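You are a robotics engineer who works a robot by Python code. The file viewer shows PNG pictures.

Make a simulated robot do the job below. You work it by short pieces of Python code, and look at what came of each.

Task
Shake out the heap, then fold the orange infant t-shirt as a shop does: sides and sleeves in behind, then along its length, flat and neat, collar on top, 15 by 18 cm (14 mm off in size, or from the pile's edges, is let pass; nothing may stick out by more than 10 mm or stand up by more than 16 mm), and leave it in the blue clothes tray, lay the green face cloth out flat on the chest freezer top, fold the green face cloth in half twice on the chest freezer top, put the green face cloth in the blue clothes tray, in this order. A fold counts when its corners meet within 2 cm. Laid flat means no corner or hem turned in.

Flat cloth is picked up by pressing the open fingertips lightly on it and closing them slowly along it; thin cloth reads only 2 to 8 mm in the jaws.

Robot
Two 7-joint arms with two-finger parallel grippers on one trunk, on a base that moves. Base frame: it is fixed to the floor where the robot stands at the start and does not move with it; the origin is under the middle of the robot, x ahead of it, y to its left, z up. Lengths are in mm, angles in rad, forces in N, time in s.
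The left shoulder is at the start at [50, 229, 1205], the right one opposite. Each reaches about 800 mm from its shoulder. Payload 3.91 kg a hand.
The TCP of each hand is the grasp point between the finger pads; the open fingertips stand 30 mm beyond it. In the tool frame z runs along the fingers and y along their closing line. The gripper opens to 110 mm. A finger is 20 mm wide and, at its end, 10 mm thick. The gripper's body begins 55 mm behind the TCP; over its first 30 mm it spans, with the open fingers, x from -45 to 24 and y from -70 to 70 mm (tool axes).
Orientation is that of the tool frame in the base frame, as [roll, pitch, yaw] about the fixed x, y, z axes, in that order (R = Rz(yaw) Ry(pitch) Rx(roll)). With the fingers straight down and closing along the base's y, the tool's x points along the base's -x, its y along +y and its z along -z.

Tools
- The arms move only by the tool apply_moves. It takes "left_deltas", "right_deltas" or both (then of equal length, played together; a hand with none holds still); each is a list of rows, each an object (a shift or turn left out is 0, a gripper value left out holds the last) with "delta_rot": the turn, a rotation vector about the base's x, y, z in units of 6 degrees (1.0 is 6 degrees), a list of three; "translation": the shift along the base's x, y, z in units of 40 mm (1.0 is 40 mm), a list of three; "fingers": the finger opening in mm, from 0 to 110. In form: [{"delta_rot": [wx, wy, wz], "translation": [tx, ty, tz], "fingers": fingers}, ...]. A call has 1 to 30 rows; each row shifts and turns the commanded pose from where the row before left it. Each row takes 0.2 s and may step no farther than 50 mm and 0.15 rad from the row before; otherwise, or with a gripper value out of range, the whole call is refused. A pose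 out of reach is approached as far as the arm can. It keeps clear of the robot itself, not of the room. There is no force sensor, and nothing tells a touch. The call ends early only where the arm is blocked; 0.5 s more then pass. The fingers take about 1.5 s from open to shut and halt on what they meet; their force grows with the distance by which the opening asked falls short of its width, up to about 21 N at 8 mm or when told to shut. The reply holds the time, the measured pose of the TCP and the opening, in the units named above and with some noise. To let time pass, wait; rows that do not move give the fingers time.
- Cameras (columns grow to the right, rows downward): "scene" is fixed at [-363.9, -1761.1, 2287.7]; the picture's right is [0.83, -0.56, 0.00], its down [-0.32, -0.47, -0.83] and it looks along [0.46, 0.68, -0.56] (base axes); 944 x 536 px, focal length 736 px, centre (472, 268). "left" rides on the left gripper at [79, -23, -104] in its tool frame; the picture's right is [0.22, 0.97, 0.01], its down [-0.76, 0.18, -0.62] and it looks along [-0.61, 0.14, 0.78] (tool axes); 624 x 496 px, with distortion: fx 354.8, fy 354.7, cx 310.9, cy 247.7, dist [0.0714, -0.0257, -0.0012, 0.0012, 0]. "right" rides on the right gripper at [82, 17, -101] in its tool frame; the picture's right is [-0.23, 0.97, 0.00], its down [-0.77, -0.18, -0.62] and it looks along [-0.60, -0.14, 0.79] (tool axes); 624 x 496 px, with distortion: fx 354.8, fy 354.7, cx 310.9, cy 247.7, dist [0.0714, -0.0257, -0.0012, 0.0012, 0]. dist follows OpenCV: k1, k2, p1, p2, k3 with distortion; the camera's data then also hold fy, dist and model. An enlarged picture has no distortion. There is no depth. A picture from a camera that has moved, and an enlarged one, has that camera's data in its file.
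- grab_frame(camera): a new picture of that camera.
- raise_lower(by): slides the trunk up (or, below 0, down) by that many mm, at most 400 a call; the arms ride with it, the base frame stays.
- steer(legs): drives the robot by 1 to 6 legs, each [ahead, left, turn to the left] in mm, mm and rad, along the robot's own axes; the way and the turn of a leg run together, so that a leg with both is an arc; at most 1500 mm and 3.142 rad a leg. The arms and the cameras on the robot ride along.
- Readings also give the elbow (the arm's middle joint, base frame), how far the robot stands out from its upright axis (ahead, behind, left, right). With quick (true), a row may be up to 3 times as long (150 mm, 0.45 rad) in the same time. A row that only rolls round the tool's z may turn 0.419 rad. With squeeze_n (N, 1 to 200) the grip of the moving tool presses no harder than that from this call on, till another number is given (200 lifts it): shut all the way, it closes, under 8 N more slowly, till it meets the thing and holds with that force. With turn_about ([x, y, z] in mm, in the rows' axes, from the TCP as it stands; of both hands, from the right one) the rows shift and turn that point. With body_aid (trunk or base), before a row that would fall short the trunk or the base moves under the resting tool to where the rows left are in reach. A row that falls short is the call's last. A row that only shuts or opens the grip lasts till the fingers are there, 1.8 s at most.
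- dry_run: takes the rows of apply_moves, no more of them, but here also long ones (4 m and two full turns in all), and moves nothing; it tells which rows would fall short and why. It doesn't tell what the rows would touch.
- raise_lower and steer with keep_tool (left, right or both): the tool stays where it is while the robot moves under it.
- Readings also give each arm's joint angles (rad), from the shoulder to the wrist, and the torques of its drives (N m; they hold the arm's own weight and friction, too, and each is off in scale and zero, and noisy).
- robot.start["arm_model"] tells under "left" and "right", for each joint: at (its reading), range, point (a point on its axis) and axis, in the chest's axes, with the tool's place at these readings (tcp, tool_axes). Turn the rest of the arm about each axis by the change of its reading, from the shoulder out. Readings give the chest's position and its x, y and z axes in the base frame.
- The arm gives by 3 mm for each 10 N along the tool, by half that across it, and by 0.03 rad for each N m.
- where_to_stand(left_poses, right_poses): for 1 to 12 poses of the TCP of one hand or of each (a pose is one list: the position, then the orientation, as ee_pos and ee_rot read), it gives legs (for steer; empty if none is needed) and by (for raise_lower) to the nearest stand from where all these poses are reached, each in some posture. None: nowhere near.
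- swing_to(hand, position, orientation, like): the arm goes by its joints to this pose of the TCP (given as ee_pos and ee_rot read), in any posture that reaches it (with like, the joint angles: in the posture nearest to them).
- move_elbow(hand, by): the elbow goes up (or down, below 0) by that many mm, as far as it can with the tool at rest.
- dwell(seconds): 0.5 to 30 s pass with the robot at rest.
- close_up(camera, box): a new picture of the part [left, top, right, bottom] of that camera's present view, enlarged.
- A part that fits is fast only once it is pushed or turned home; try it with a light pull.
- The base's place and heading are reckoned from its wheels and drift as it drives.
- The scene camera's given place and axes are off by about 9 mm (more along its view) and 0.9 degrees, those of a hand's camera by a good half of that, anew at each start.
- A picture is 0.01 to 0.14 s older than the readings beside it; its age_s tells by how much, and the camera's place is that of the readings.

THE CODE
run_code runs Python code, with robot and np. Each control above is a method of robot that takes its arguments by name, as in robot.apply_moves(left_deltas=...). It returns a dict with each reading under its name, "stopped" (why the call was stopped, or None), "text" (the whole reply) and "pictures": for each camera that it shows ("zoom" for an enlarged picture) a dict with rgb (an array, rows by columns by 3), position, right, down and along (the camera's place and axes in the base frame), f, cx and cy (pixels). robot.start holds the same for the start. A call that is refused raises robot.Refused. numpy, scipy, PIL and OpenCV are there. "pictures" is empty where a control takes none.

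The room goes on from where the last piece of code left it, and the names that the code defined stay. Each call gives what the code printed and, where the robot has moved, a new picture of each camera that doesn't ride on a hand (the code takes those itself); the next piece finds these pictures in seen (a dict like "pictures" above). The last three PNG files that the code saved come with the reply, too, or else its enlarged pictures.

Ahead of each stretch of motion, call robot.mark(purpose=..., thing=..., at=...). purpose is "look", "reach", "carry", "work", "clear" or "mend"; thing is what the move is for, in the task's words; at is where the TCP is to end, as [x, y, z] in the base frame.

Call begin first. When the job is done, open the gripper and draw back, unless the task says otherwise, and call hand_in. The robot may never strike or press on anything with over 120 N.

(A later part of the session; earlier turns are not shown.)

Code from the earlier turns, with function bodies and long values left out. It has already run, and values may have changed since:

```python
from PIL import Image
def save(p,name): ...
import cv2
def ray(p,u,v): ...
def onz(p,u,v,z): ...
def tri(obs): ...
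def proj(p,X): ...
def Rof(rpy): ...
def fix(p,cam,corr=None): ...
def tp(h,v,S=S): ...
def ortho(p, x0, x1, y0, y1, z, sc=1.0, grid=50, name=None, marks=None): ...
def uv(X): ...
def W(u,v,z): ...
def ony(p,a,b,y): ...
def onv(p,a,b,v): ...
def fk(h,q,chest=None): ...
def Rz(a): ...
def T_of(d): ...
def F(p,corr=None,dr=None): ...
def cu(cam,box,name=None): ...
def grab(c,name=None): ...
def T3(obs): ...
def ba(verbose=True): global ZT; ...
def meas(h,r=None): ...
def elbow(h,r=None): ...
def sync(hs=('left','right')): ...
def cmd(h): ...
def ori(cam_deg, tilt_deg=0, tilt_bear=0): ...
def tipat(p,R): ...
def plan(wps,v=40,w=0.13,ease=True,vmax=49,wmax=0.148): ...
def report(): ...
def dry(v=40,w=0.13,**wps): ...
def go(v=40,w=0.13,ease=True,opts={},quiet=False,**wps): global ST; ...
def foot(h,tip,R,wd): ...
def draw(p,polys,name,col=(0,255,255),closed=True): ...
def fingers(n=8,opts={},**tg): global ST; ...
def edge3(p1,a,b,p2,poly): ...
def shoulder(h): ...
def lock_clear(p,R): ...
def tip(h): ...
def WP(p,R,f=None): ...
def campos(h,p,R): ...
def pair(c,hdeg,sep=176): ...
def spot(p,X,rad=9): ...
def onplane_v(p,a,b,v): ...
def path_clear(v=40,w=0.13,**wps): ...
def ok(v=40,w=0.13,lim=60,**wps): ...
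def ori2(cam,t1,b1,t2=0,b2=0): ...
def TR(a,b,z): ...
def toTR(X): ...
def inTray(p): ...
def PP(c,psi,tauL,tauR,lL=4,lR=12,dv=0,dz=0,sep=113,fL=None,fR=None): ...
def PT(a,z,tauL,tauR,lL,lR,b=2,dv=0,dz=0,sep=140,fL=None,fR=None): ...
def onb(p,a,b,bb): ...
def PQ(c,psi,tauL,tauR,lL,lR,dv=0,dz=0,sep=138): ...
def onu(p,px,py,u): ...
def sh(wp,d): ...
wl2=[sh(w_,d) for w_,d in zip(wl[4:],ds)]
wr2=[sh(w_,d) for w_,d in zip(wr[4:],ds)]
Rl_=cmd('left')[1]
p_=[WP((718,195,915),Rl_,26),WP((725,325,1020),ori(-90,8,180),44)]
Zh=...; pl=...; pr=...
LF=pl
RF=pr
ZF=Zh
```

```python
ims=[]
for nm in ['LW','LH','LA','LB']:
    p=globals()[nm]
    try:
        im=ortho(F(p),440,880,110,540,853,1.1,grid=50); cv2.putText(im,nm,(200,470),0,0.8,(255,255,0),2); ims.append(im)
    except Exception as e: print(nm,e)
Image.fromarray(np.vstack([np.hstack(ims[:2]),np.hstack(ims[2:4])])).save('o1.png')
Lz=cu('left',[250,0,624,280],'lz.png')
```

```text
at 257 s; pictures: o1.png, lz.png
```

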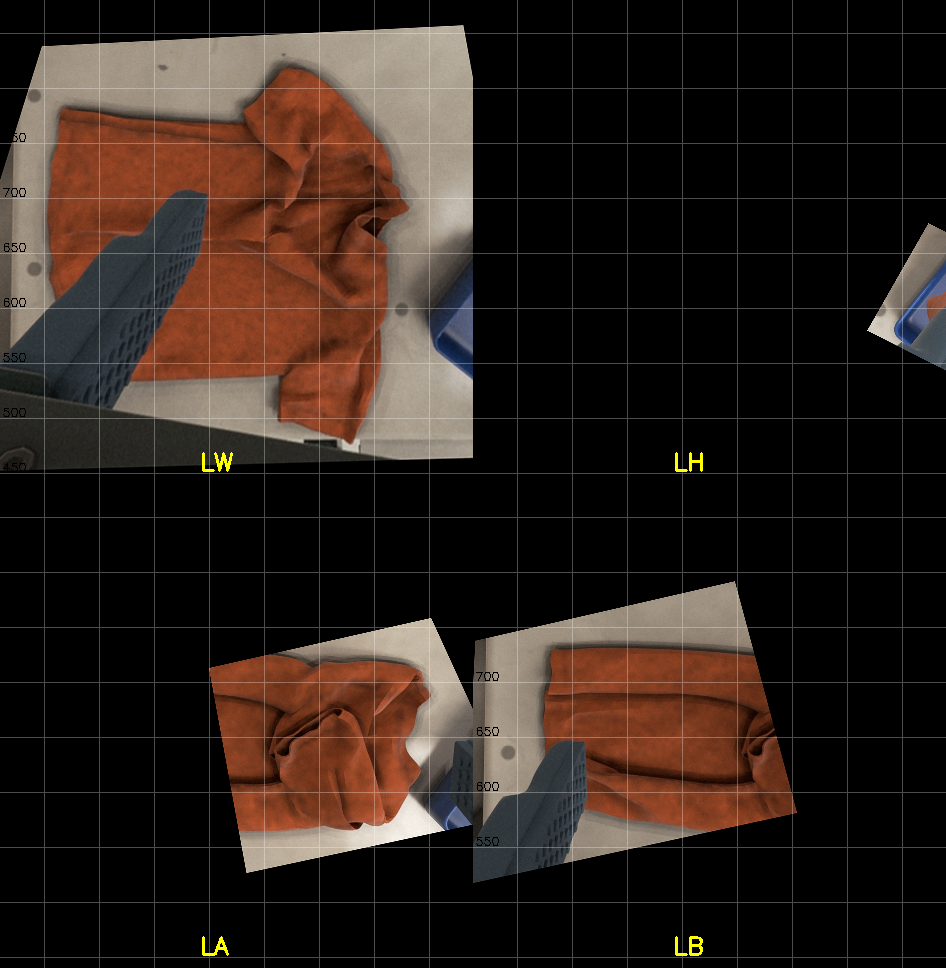

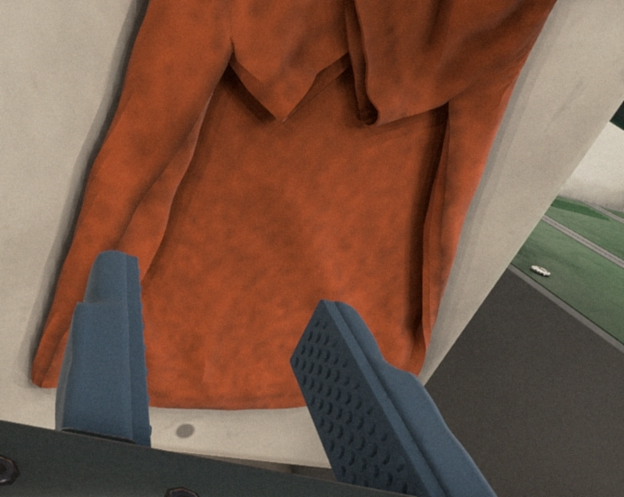

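```python
print('near armpit',T3([(Lz,447,103),(RF,237,49)]))
print('far armpit',T3([(Lz,233,55),(ZF,437,290)]))
for z_ in (853,863,873):
    print(z_,[onz(F(Lz),*px,z_)[:2].round() for px in [(447,103),(490,135),(233,55),(125,55),(372,124),(280,121),(425,345),(420,375),(32,382)]])
Rz_=cu('right',[90,0,624,330],'rz.png')
Zz=cu('scene',[365,235,465,300],'z.png')
```

```text
near armpit (array([586.4, 281.2, 866.8]), [3.8, 3.8])
far armpit (array([689.7, 287.8, 865.1]), [0.2, 0.2])
853 [array([576., 286.]), array([544., 295.]), array([686., 289.]), array([733., 299.]), array([608., 302.]), array([654., 310.]), array([505., 415.]), array([494., 437.]), array([746., 478.])]
863 [array([583., 285.]), array([552., 293.]), array([689., 288.]), array([734., 297.]), array([614., 301.]), array([658., 308.]), array([514., 410.]), array([504., 431.]), array([747., 471.])]
873 [array([590., 284.]), array([560., 292.]), array([693., 287.]), array([736., 296.]), array([620., 299.]), array([663., 306.]), array([524., 404.]), array([514., 425.]), array([748., 464.])]
at 257 s; pictures: rz.png, z.png
```

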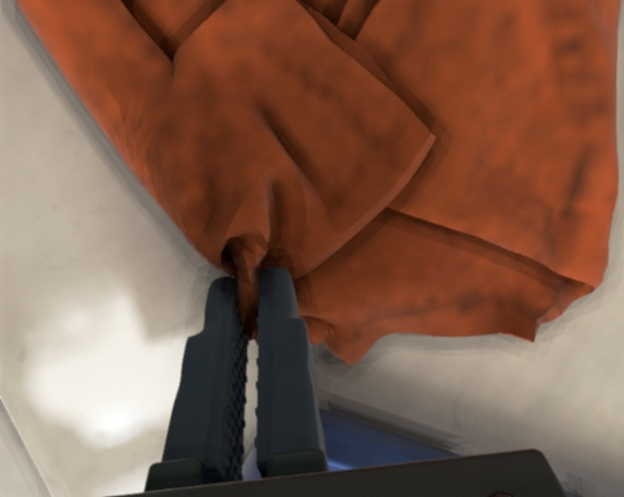

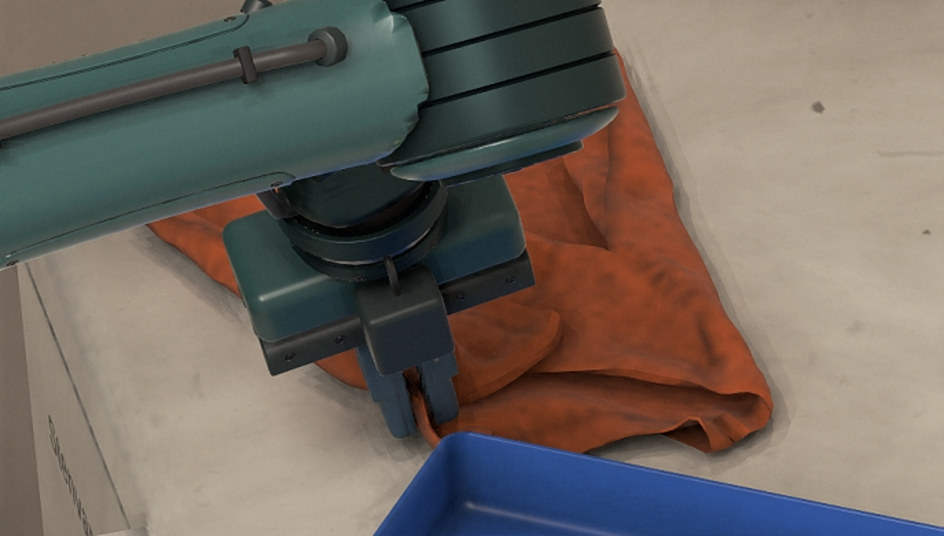

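```python
Rr_=cmd('right')[1]
RS=ori(32,15,32)
p_=[WP((590,197,905),Rr_,26),WP((600,262,925),ori(50,15,40),38),WP((607,276,903),RS,38)]
if ok(right=p_):
    robot.mark(purpose='mend',thing='near sleeve of the orange t-shirt',at=W(604,274,930).tolist())
    fingers(3,right=24)
    go(right=p_,v=32,w=0.14)
    pr=grab('right'); pl=grab('left','l.png')
    draw(pr,foot('right',(612,279,866),RS,38),'r.png')
    Zz=cu('scene',[365,235,465,300],'z.png')
```

```text
locker clearance 999; 10 rows: every row is in reach
left tcp [ 729.7  325.3 1050.3] err [0.5 0.3 0.6] rot 0.002 w 43.8 elb [ 474.  424. 1267.] q [1.808, 0.25, -2.028, 0.827, -1.077, 1.574, -1.175] tq [16.8, -0.1, 4.02, -2.55, -0.05, 0.13, 0.12]
right tcp [584.9 189.2 893.4] err [ 0.1 -0.6 -0.1] rot 0.003 w 24.0 elb [ 535. -118. 1235.] q [1.707, 0.148, -2.162, 1.717, -1.834, 0.719, 0.253] tq [12.96, 0.87, 6.29, -0.67, -0.15, -0.4, -0.13]
t 257.3 chest z 1203.8
left tcp [ 729.6  325.3 1050.2] err [0.4 0.3 0.5] rot 0.002 w 43.8 elb [ 474.  424. 1266.] q [1.81, 0.25, -2.026, 0.826, -1.077, 1.578, -1.175] tq [16.86, 0.13, 4.15, -2.57, 0.0, 0.13, 0.08]
right tcp [600.7 271.8 932. ] err [ 0.3 -0.1  0. ] rot 0.002 w 38.1 elb [ 521.  -26. 1237.] q [1.712, -0.148, -2.035, 1.349, -1.557, 0.995, 1.063] tq [13.4, 1.71, 6.13, -1.3, -0.24, -0.38, -0.08]
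t 259.9 chest z 1202.7
at 260 s; pictures: scene, l.png, r.png, z.png
```

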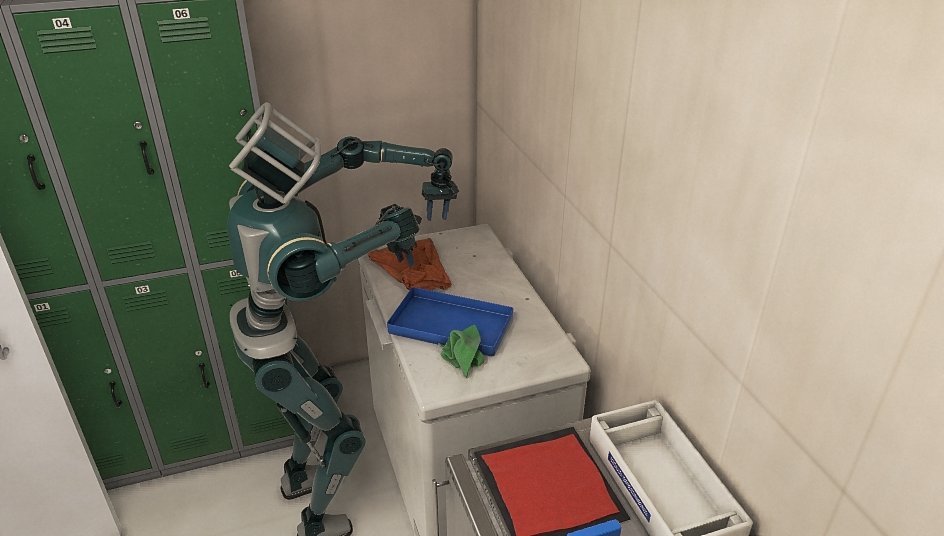

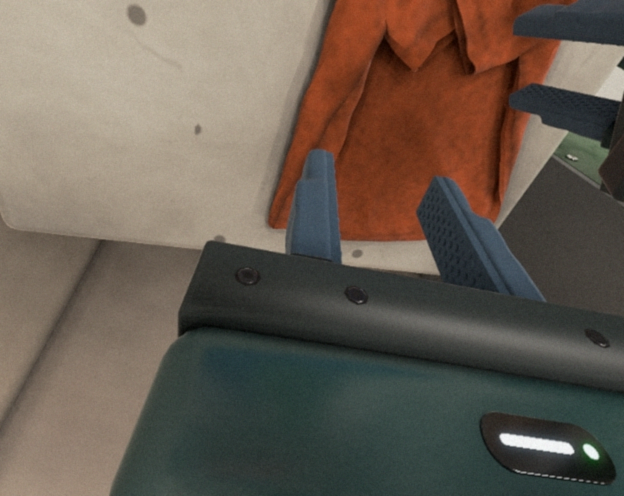

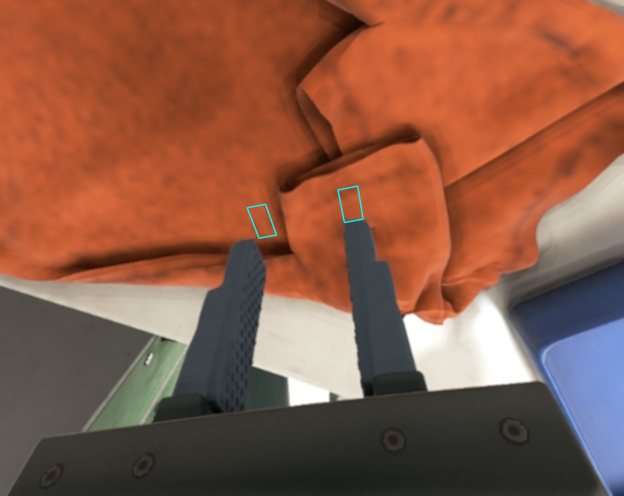

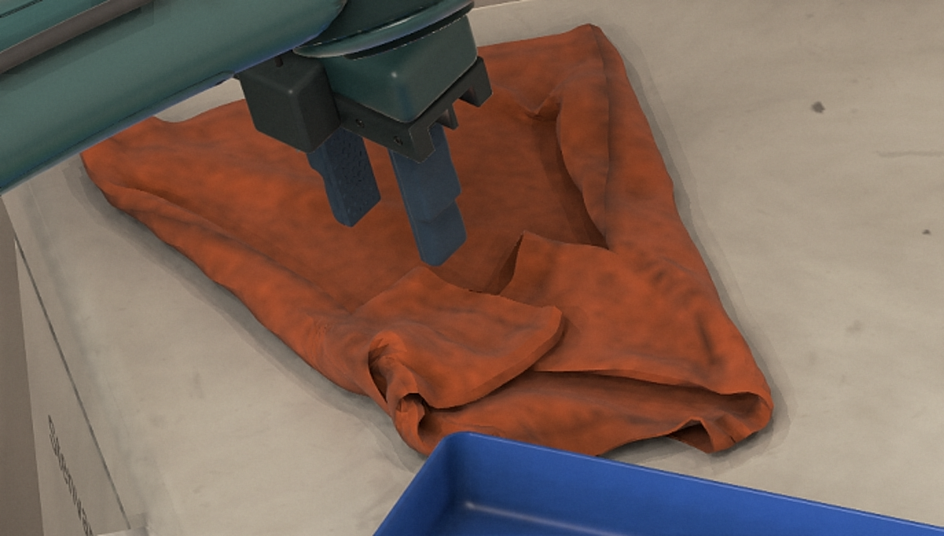

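```python
go(right=[WP((611,278,875),RS,38),WP((611,278,858.5),RS,38)],v=[20,10],quiet=True)
fingers(7,right=0)
go(right=[WP((622,279,882),ori(26,15,26))],v=14)
pr=grab('right','r.png'); pl=grab('left','l.png')
Zz=cu('scene',[365,235,465,300],'z.png')
```

```text
left tcp [ 729.6  325.2 1050.2] err [0.4 0.2 0.5] rot 0.002 w 43.8 elb [ 474.  424. 1266.] q [1.81, 0.25, -2.026, 0.826, -1.077, 1.578, -1.175] tq [16.68, -0.02, 4.4, -2.59, -0.03, 0.12, 0.12]
right tcp [605.1 273.7 888.1] err [ 0.6 -0.2  0.6] rot 0.005 w 4.0 elb [ 520.  -17. 1207.] q [1.618, -0.182, -2.086, 1.265, -1.6, 0.946, 1.049] tq [13.43, 0.74, 5.79, -1.27, -0.13, -0.29, -0.11]
t 264.1 chest z 1202.7
left tcp [ 729.6  325.3 1050.2] err [0.4 0.3 0.5] rot 0.002 w 43.8 elb [ 474.  424. 1266.] q [1.81, 0.25, -2.026, 0.826, -1.077, 1.578, -1.175] tq [17.16, 0.07, 4.33, -2.62, 0.03, 0.11, 0.13]
right tcp [614.8 275.8 911. ] err [-0.3  0.2  0. ] rot 0.004 w 4.0 elb [ 518.  -15. 1219.] q [1.656, -0.19, -2.059, 1.244, -1.573, 0.998, 1.122] tq [13.89, 0.94, 5.91, -1.46, -0.24, -0.24, -0.06]
t 264.9 chest z 1202.7
at 265 s; pictures: scene, r.png, l.png, z.png
```

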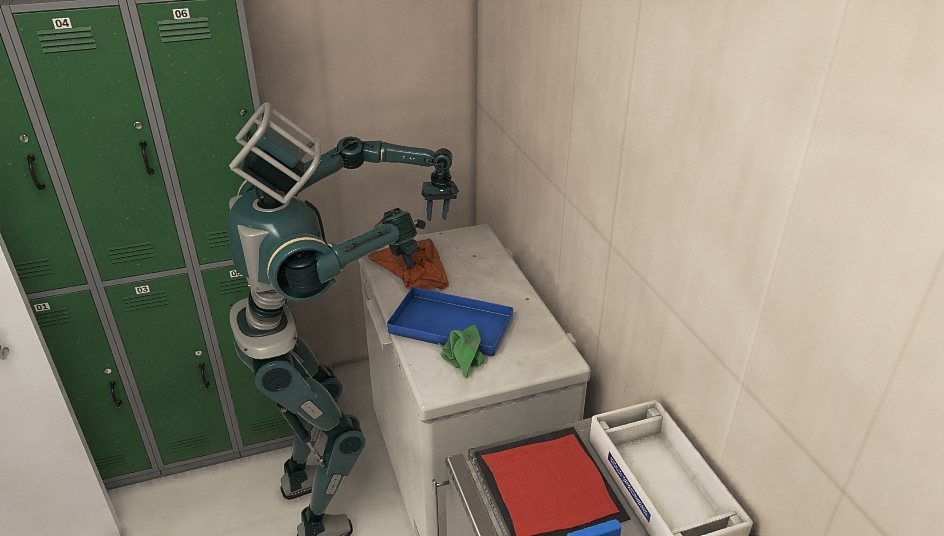

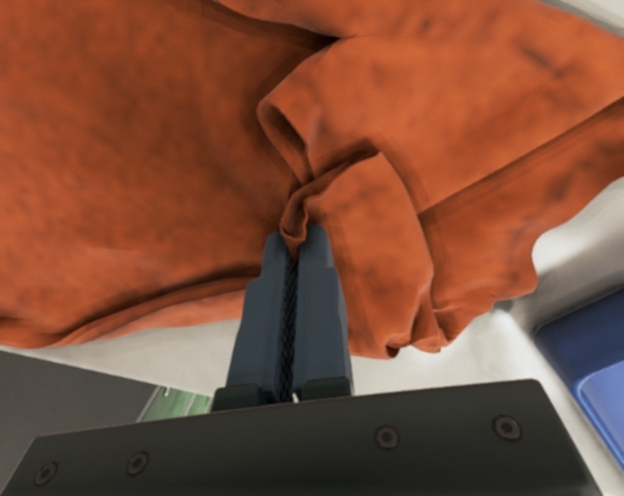

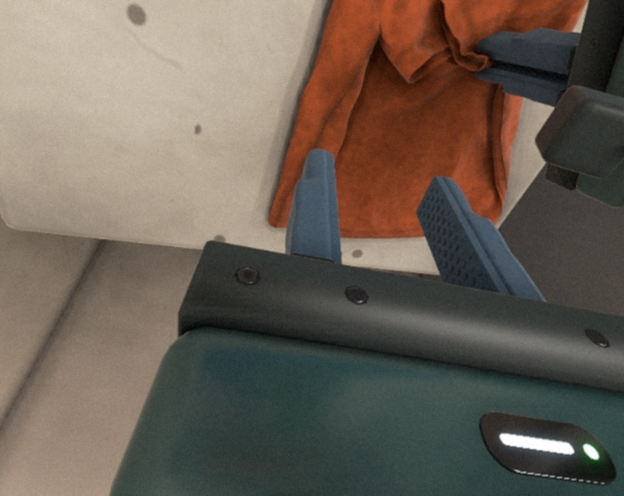

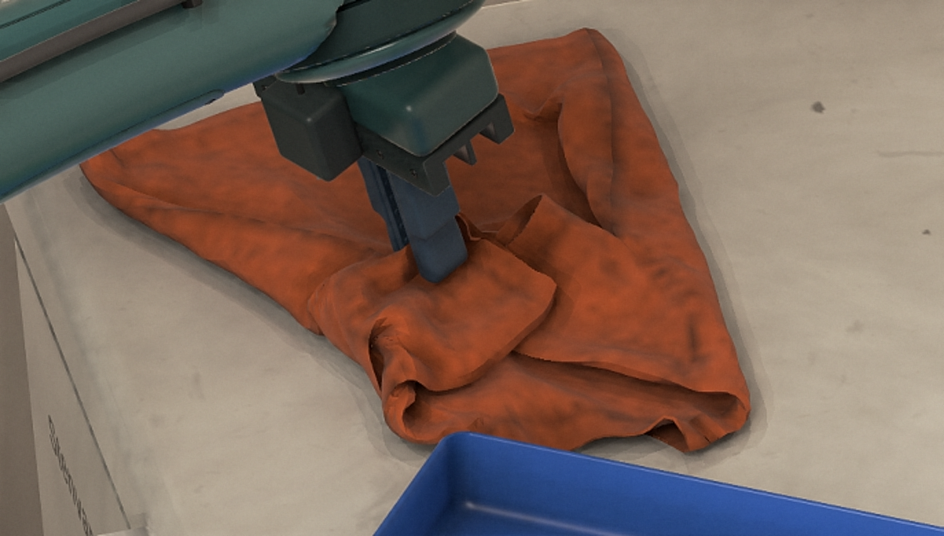

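```python
a_=cu('left',[360,0,560,150],'lz.png'); b_=cu('right',[200,60,460,280],'rz.png')
```

```text
at 265 s; pictures: lz.png, rz.png
```

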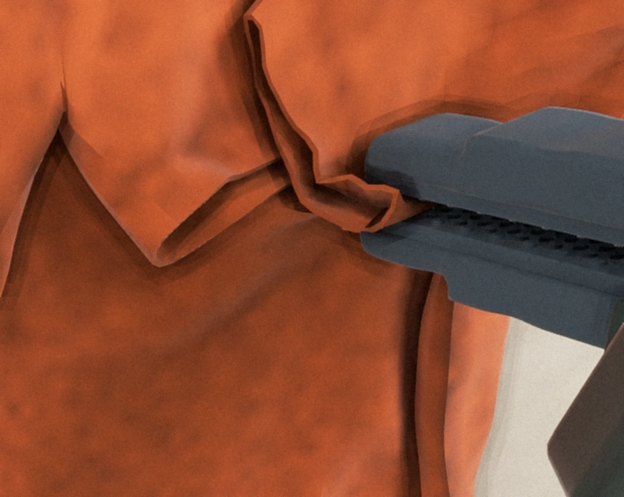

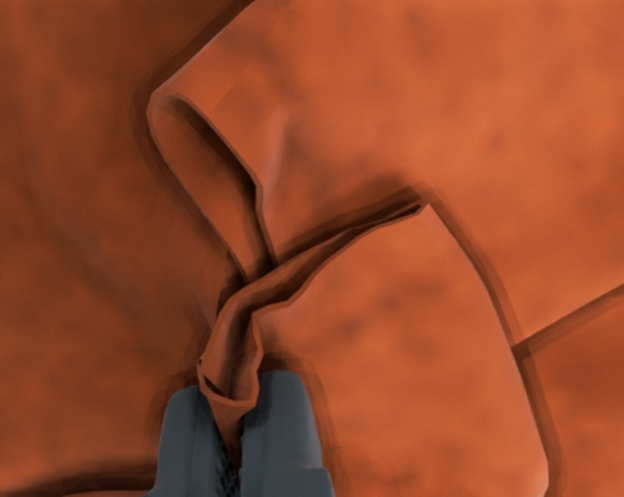

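```python
go(right=[WP((644,274,886),ori(16,15,16))],v=12)
pr=grab('right','r.png'); pl=grab('left','l.png')
Zz=cu('scene',[365,235,465,300],'z.png')
```

```text
left tcp [ 729.6  325.2 1050.3] err [0.4 0.2 0.6] rot 0.002 w 43.8 elb [ 474.  424. 1266.] q [1.81, 0.25, -2.026, 0.826, -1.077, 1.578, -1.175] tq [16.95, -0.13, 4.48, -2.49, 0.01, 0.14, 0.08]
right tcp [636.3 271.6 915.6] err [-0.3 -0.3  0.6] rot 0.002 w 4.0 elb [ 515.   -7. 1220.] q [1.663, -0.216, -2.08, 1.154, -1.522, 1.028, 1.218] tq [14.23, 1.35, 5.3, -1.76, -0.28, -0.31, -0.04]
t 265.8 chest z 1202.5
at 266 s; pictures: scene, r.png, l.png, z.png
```

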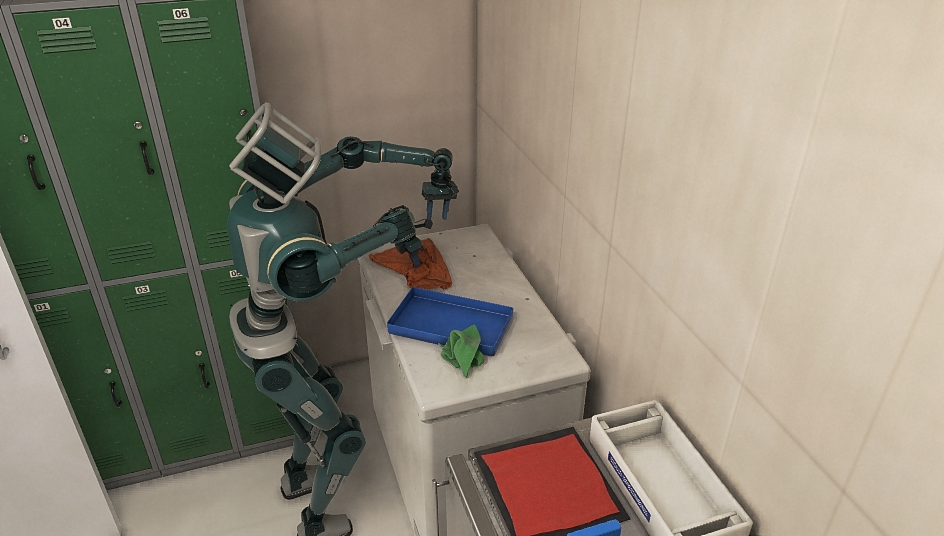

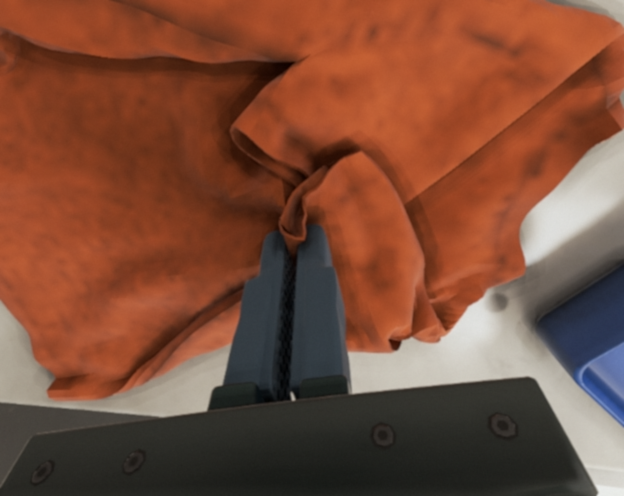

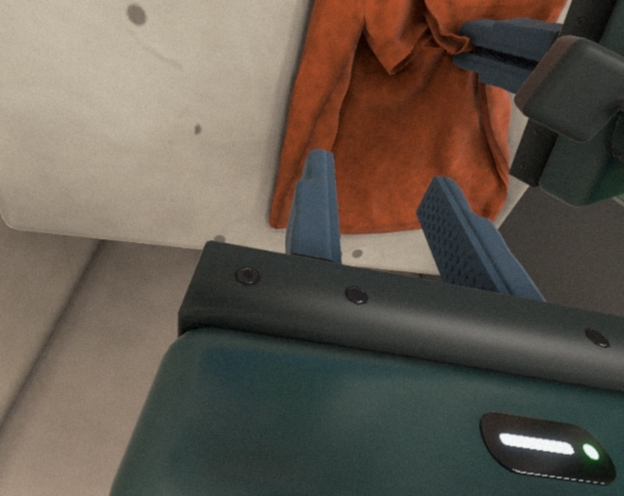

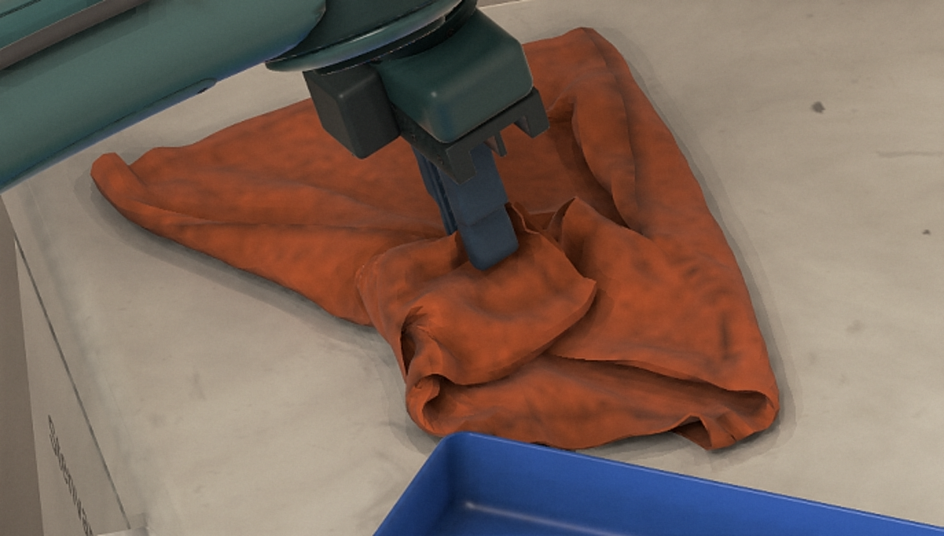

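```python
RS2=ori(20,15,20)
go(right=[WP((634,276,865),RS2)],v=12,quiet=True)
fingers(2,right=18)
go(right=[WP((634,276,873),RS2,20)],v=8)
pr=grab('right','r.png'); a_=cu('left',[340,0,560,165],'lz.png')
Zz=cu('scene',[365,235,465,300],'z.png')
```

```text
left tcp [ 729.6  325.2 1050.2] err [0.4 0.2 0.5] rot 0.002 w 43.8 elb [ 474.  424. 1266.] q [1.81, 0.25, -2.026, 0.826, -1.077, 1.578, -1.175] tq [16.83, -0.14, 4.37, -2.66, -0.03, 0.15, 0.13]
right tcp [626.4 273.5 894.3] err [-0.3  0.2  0.3] rot 0.004 w 17.8 elb [ 516.   -5. 1209.] q [1.627, -0.222, -2.103, 1.168, -1.557, 0.988, 1.192] tq [13.61, 0.69, 5.59, -1.76, -0.18, -0.22, -0.12]
t 267.8 chest z 1202.5
left tcp [ 729.7  325.2 1050.2] err [0.5 0.2 0.5] rot 0.002 w 43.8 elb [ 474.  424. 1266.] q [1.81, 0.25, -2.026, 0.826, -1.077, 1.578, -1.175] tq [16.85, -0.07, 4.17, -2.49, 0.02, 0.12, 0.12]
right tcp [626.5 273.6 902.5] err [-0.2  0.3  0.5] rot 0.005 w 20.0 elb [ 516.   -7. 1214.] q [1.644, -0.216, -2.093, 1.18, -1.55, 0.998, 1.192] tq [13.32, 0.72, 5.65, -1.9, -0.18, -0.25, -0.12]
t 268.9 chest z 1202.5
at 269 s; pictures: scene, r.png, lz.png, z.png
```

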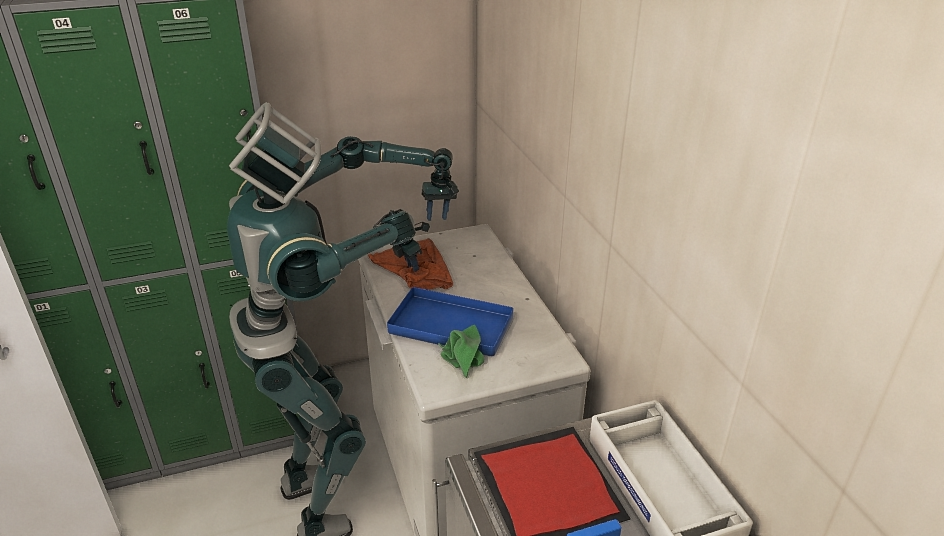

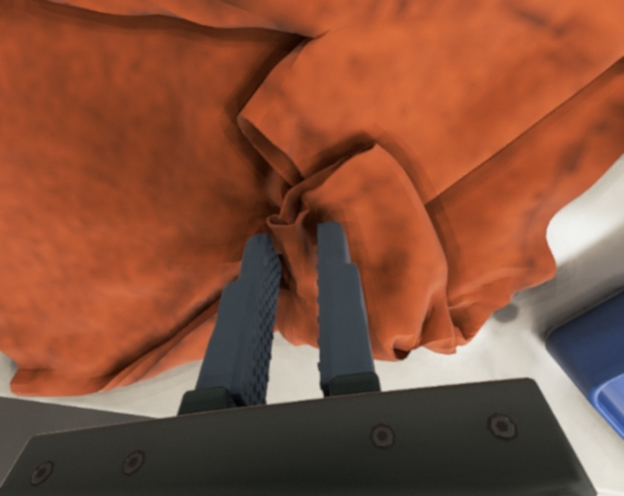

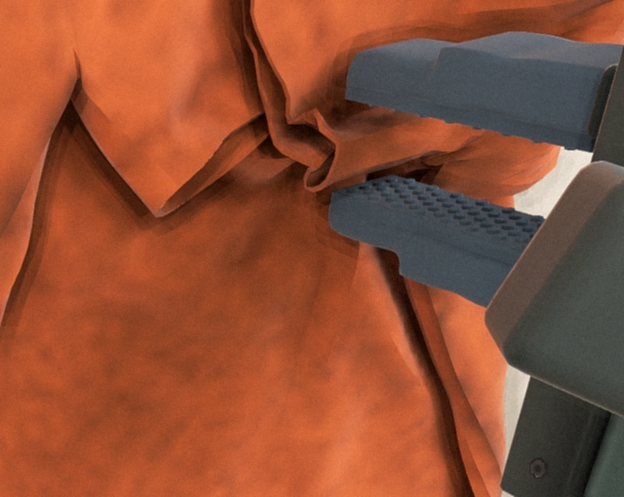

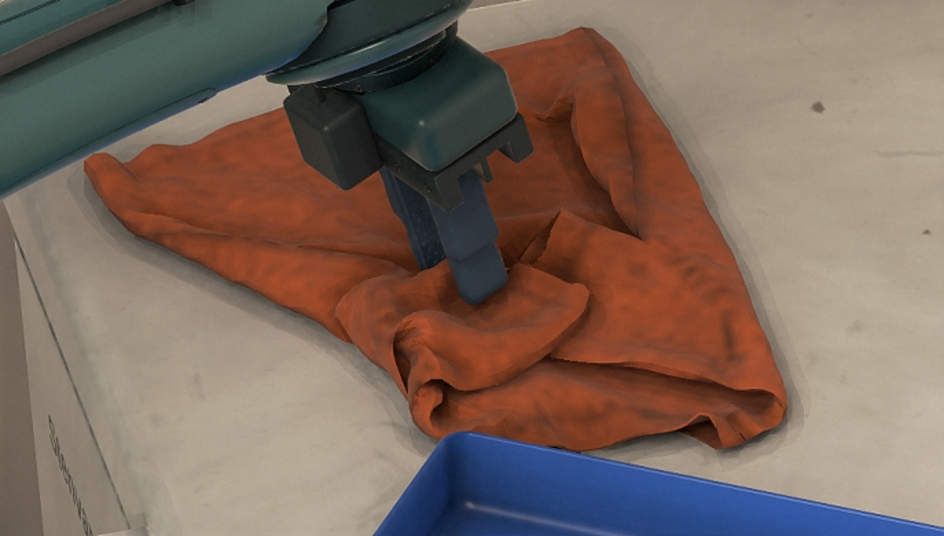

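```python
print(T3([(a_,308,186),(pr,268,220)]),T3([(a_,333,150),(pr,287,224)]),T3([(a_,317,113),(pr,303,213)]))
print('fingers', T3([(a_,347,100),(pr,318,224)]), T3([(a_,331,195),(pr,268,236)]))
print(foot('right',tip('right'),RS2,20))
```

```text
(array([655.9, 289. , 903.5]), [3.5, 3.5]) (array([661.8, 280.2, 919.5]), [2.5, 2.5]) (array([661.7, 276.1, 906.4]), [2.2, 2.2])
fingers (array([666. , 271. , 925.8]), [2.3, 2.3]) (array([653.5, 288. , 911.2]), [4.0, 4.0])
[array([[646.49693515, 269.90673469, 875.58819045],
       [628.34346772, 263.2994129 , 870.41180955],
       [631.76366915, 253.90248669, 870.41180955],
       [649.91713658, 260.50980848, 875.58819045]]), array([[639.65653228, 288.7005871 , 875.58819045],
       [621.50306485, 282.09326531, 870.41180955],
       [618.08286342, 291.49019152, 870.41180955],
       [636.23633085, 298.09751331, 875.58819045]])]
at 269 s; pictures: none, as the robot has not moved
```

```python
go(right=[WP((638,279,867.5),RS2,20)],v=8,quiet=True)
fingers(4,right=0)
go(right=[WP((646,277,880),ori(16,15,16)),WP((660,274,882),ori(10,15,10))],v=12)
pr=grab('right','r.png'); pl=grab('left','l.png')
Zz=cu('scene',[365,235,465,300],'z.png')
```

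```text
left tcp [ 729.6  325.2 1050.2] err [0.4 0.2 0.5] rot 0.002 w 43.8 elb [ 474.  424. 1266.] q [1.81, 0.25, -2.026, 0.826, -1.077, 1.578, -1.175] tq [16.58, -0.06, 4.4, -2.68, 0.0, 0.15, 0.09]
right tcp [630.  276.  896.7] err [-0.7 -0.3  0.2] rot 0.004 w 5.3 elb [ 514.   -4. 1208.] q [1.623, -0.229, -2.096, 1.141, -1.55, 0.995, 1.171] tq [13.72, 0.6, 5.58, -1.8, -0.16, -0.27, -0.12]
t 276.0 chest z 1202.5
left tcp [ 729.6  325.3 1050.2] err [0.4 0.3 0.5] rot 0.002 w 43.8 elb [ 474.  424. 1266.] q [1.81, 0.25, -2.026, 0.826, -1.077, 1.578, -1.175] tq [16.93, -0.03, 4.13, -2.62, -0.01, 0.14, 0.11]
right tcp [652.  273.1 910.6] err [-0.3  0.4 -0.4] rot 0.002 w 5.3 elb [ 512.    2. 1210.] q [1.628, -0.25, -2.082, 1.042, -1.51, 1.058, 1.251] tq [13.88, 0.43, 5.21, -1.94, -0.23, -0.2, -0.14]
t 277.2 chest z 1202.5
at 277 s; pictures: scene, r.png, l.png, z.png
```

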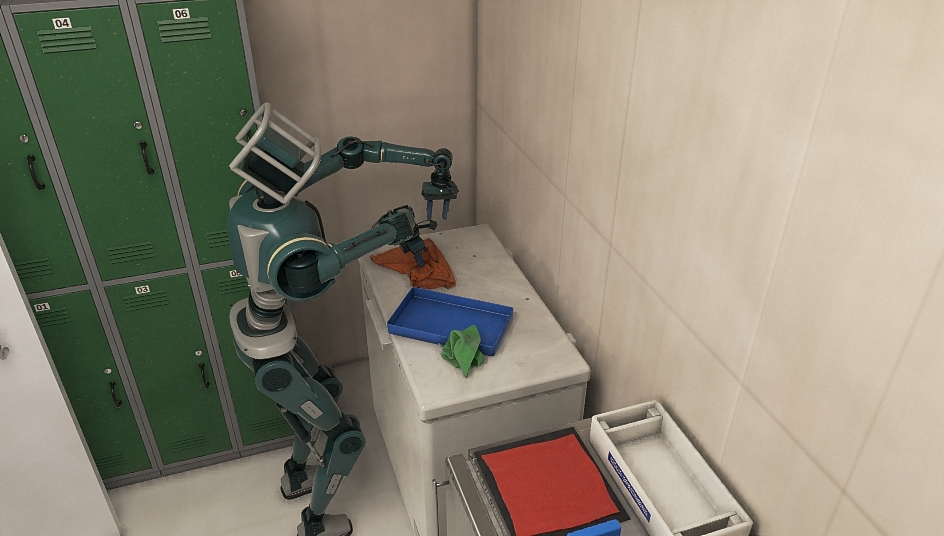

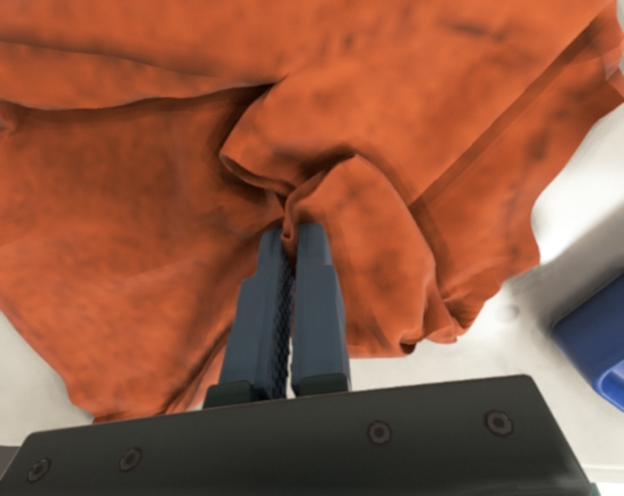

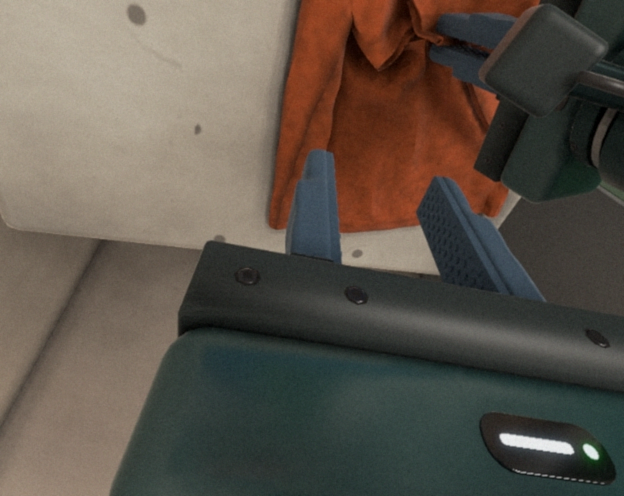

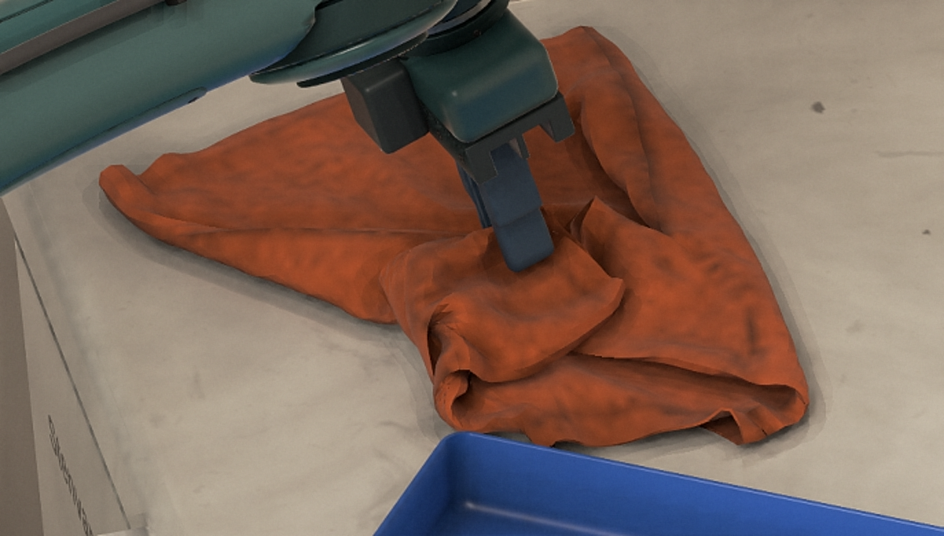

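```python
report()
b_=cu('right',[170,100,430,310],'rz.png'); a_=cu('left',[300,0,520,165],'lz.png'); Zz=cu('scene',[385,245,465,295],'z.png')
```

```text
left tcp [ 729.6  325.3 1050.2] err [0.4 0.3 0.5] rot 0.002 w 43.8 elb [ 474.  424. 1266.] q [1.81, 0.25, -2.026, 0.826, -1.077, 1.578, -1.175] tq [16.93, -0.03, 4.13, -2.62, -0.01, 0.14, 0.11]
right tcp [652.  273.1 910.6] err [-0.3  0.4 -0.4] rot 0.002 w 5.3 elb [ 512.    2. 1210.] q [1.628, -0.25, -2.082, 1.042, -1.51, 1.058, 1.251] tq [13.88, 0.43, 5.21, -1.94, -0.23, -0.2, -0.14]
t 277.2 chest z 1202.5
at 277 s; pictures: rz.png, lz.png, z.png
```

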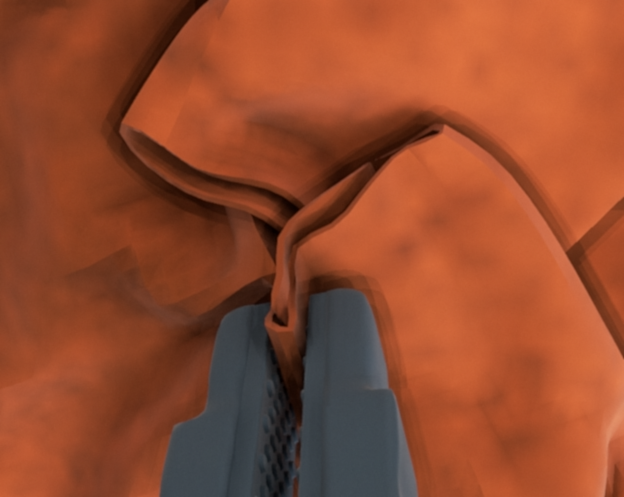

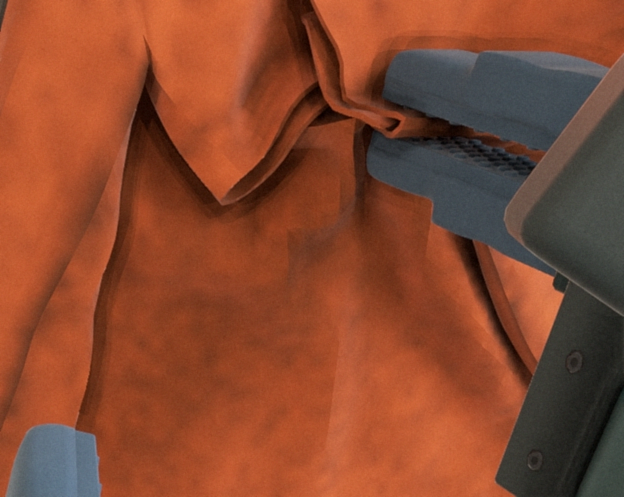

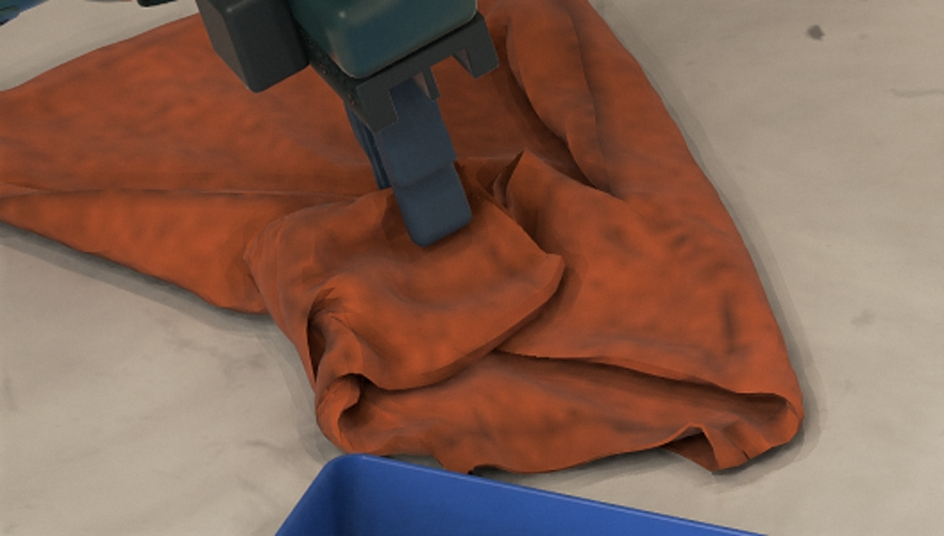

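```python
RS3=ori(24,15,24)
go(right=[WP((640,277,870),RS3),WP((632,279,859),RS3)],v=[14,10],quiet=True)
fingers(6,right=46)
go(right=[WP((628,277,905),RS3,40)],v=20)
pr=grab('right','r.png'); pl=grab('left','l.png')
Zz=cu('scene',[365,235,465,300],'z.png')
```

```text
left tcp [ 729.6  325.2 1050.3] err [0.4 0.2 0.6] rot 0.002 w 43.8 elb [ 474.  424. 1266.] q [1.81, 0.25, -2.026, 0.826, -1.077, 1.578, -1.175] tq [16.92, 0.21, 4.18, -2.75, 0.0, 0.17, 0.15]
right tcp [624.7 275.4 888.6] err [-0.2 -0.4  0.6] rot 0.004 w 45.3 elb [ 516.   -8. 1203.] q [1.607, -0.213, -2.096, 1.166, -1.567, 0.969, 1.119] tq [13.6, 0.47, 5.44, -1.65, -0.17, -0.21, -0.12]
t 290.4 chest z 1202.5
left tcp [ 729.6  325.2 1050.2] err [0.4 0.2 0.5] rot 0.002 w 43.8 elb [ 474.  424. 1266.] q [1.81, 0.25, -2.026, 0.826, -1.077, 1.578, -1.175] tq [16.89, 0.2, 4.22, -2.54, 0.0, 0.15, 0.11]
right tcp [620.9 273.  934.3] err [-0.  -0.9  0.3] rot 0.006 w 40.3 elb [ 519.  -20. 1233.] q [1.702, -0.173, -2.037, 1.255, -1.531, 1.026, 1.131] tq [14.05, 1.66, 6.11, -1.55, -0.17, -0.17, -0.07]
t 291.9 chest z 1202.5
at 292 s; pictures: scene, r.png, l.png, z.png
```

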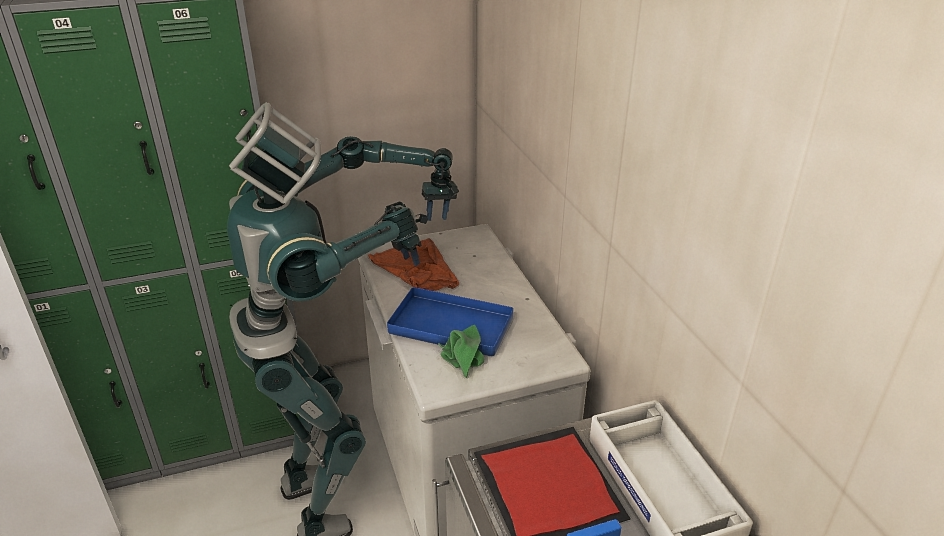

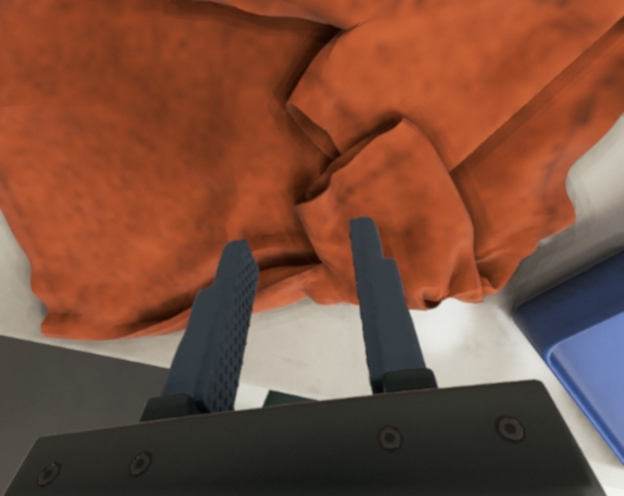

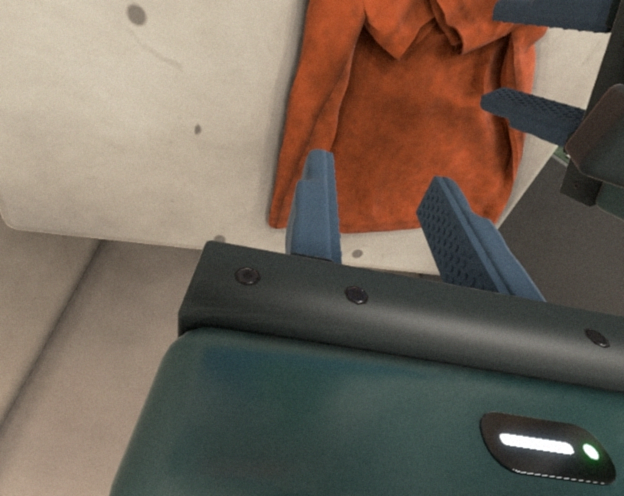

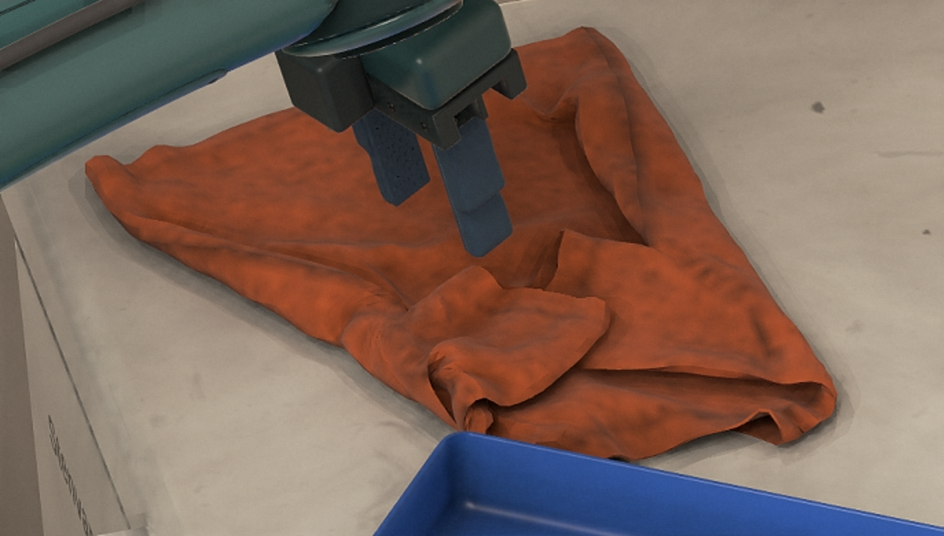

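```python
LF=pl;RF=pr;ZF=Zz
print('corner low',T3([(ZF,474,267),(RF,298,205)]),T3([(ZF,474,267),(LF,463,53)]))
print('corner up',T3([(ZF,606,300),(RF,403,119)]))
print('far cuff low',T3([(ZF,562,231),(RF,288,106)]),T3([(ZF,562,231),(LF,396,58)]))
print('far armpit',T3([(ZF,646,245),(RF,341,29)]),T3([(ZF,646,245),(LF,365,25)]))
print('near armpit',T3([(ZF,408,309),(RF,322,263)]),T3([(ZF,408,309),(LF,512,28)]))
print('tips',T3([(ZF,487,247),(RF,361,219)]),foot('right',tip('right'),RS3,40)[0].round())
a1=ortho(F(ZF),480,800,130,530,858,2.0,grid=50,name='o1.png')
a2=ortho(F(RF),480,800,130,530,860,2.0,grid=50,name='o2.png')
a3=ortho(F(LF),480,800,130,530,858,2.0,grid=50,name='o3.png')
```

```text
corner low (array([634.8, 283.6, 871.8]), [2.8, 2.8]) (array([632.1, 288.5, 871.2]), [1.5, 1.5])
corner up (array([683. , 244.2, 871. ]), [4.5, 4.5])
far cuff low (array([678.5, 296.8, 873.2]), [4.0, 4.0]) (array([677.1, 302.6, 869.5]), [1.3, 1.3])
far armpit (array([711.1, 279.9, 871. ]), [4.6, 4.6]) (array([707.7, 287.3, 866.4]), [0.8, 0.8])
near armpit (array([602.4, 264.9, 868.5]), [4.2, 4.2]) (array([600.1, 269.1, 867.8]), [0.8, 0.8])
tips (array([638.4, 255.5, 897.8]), [7.2, 7.2]) [[645. 263. 908.]
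 [627. 255. 902.]
 [631. 246. 902.]
 [649. 254. 908.]]
at 292 s; pictures: o1.png, o2.png, o3.png
```

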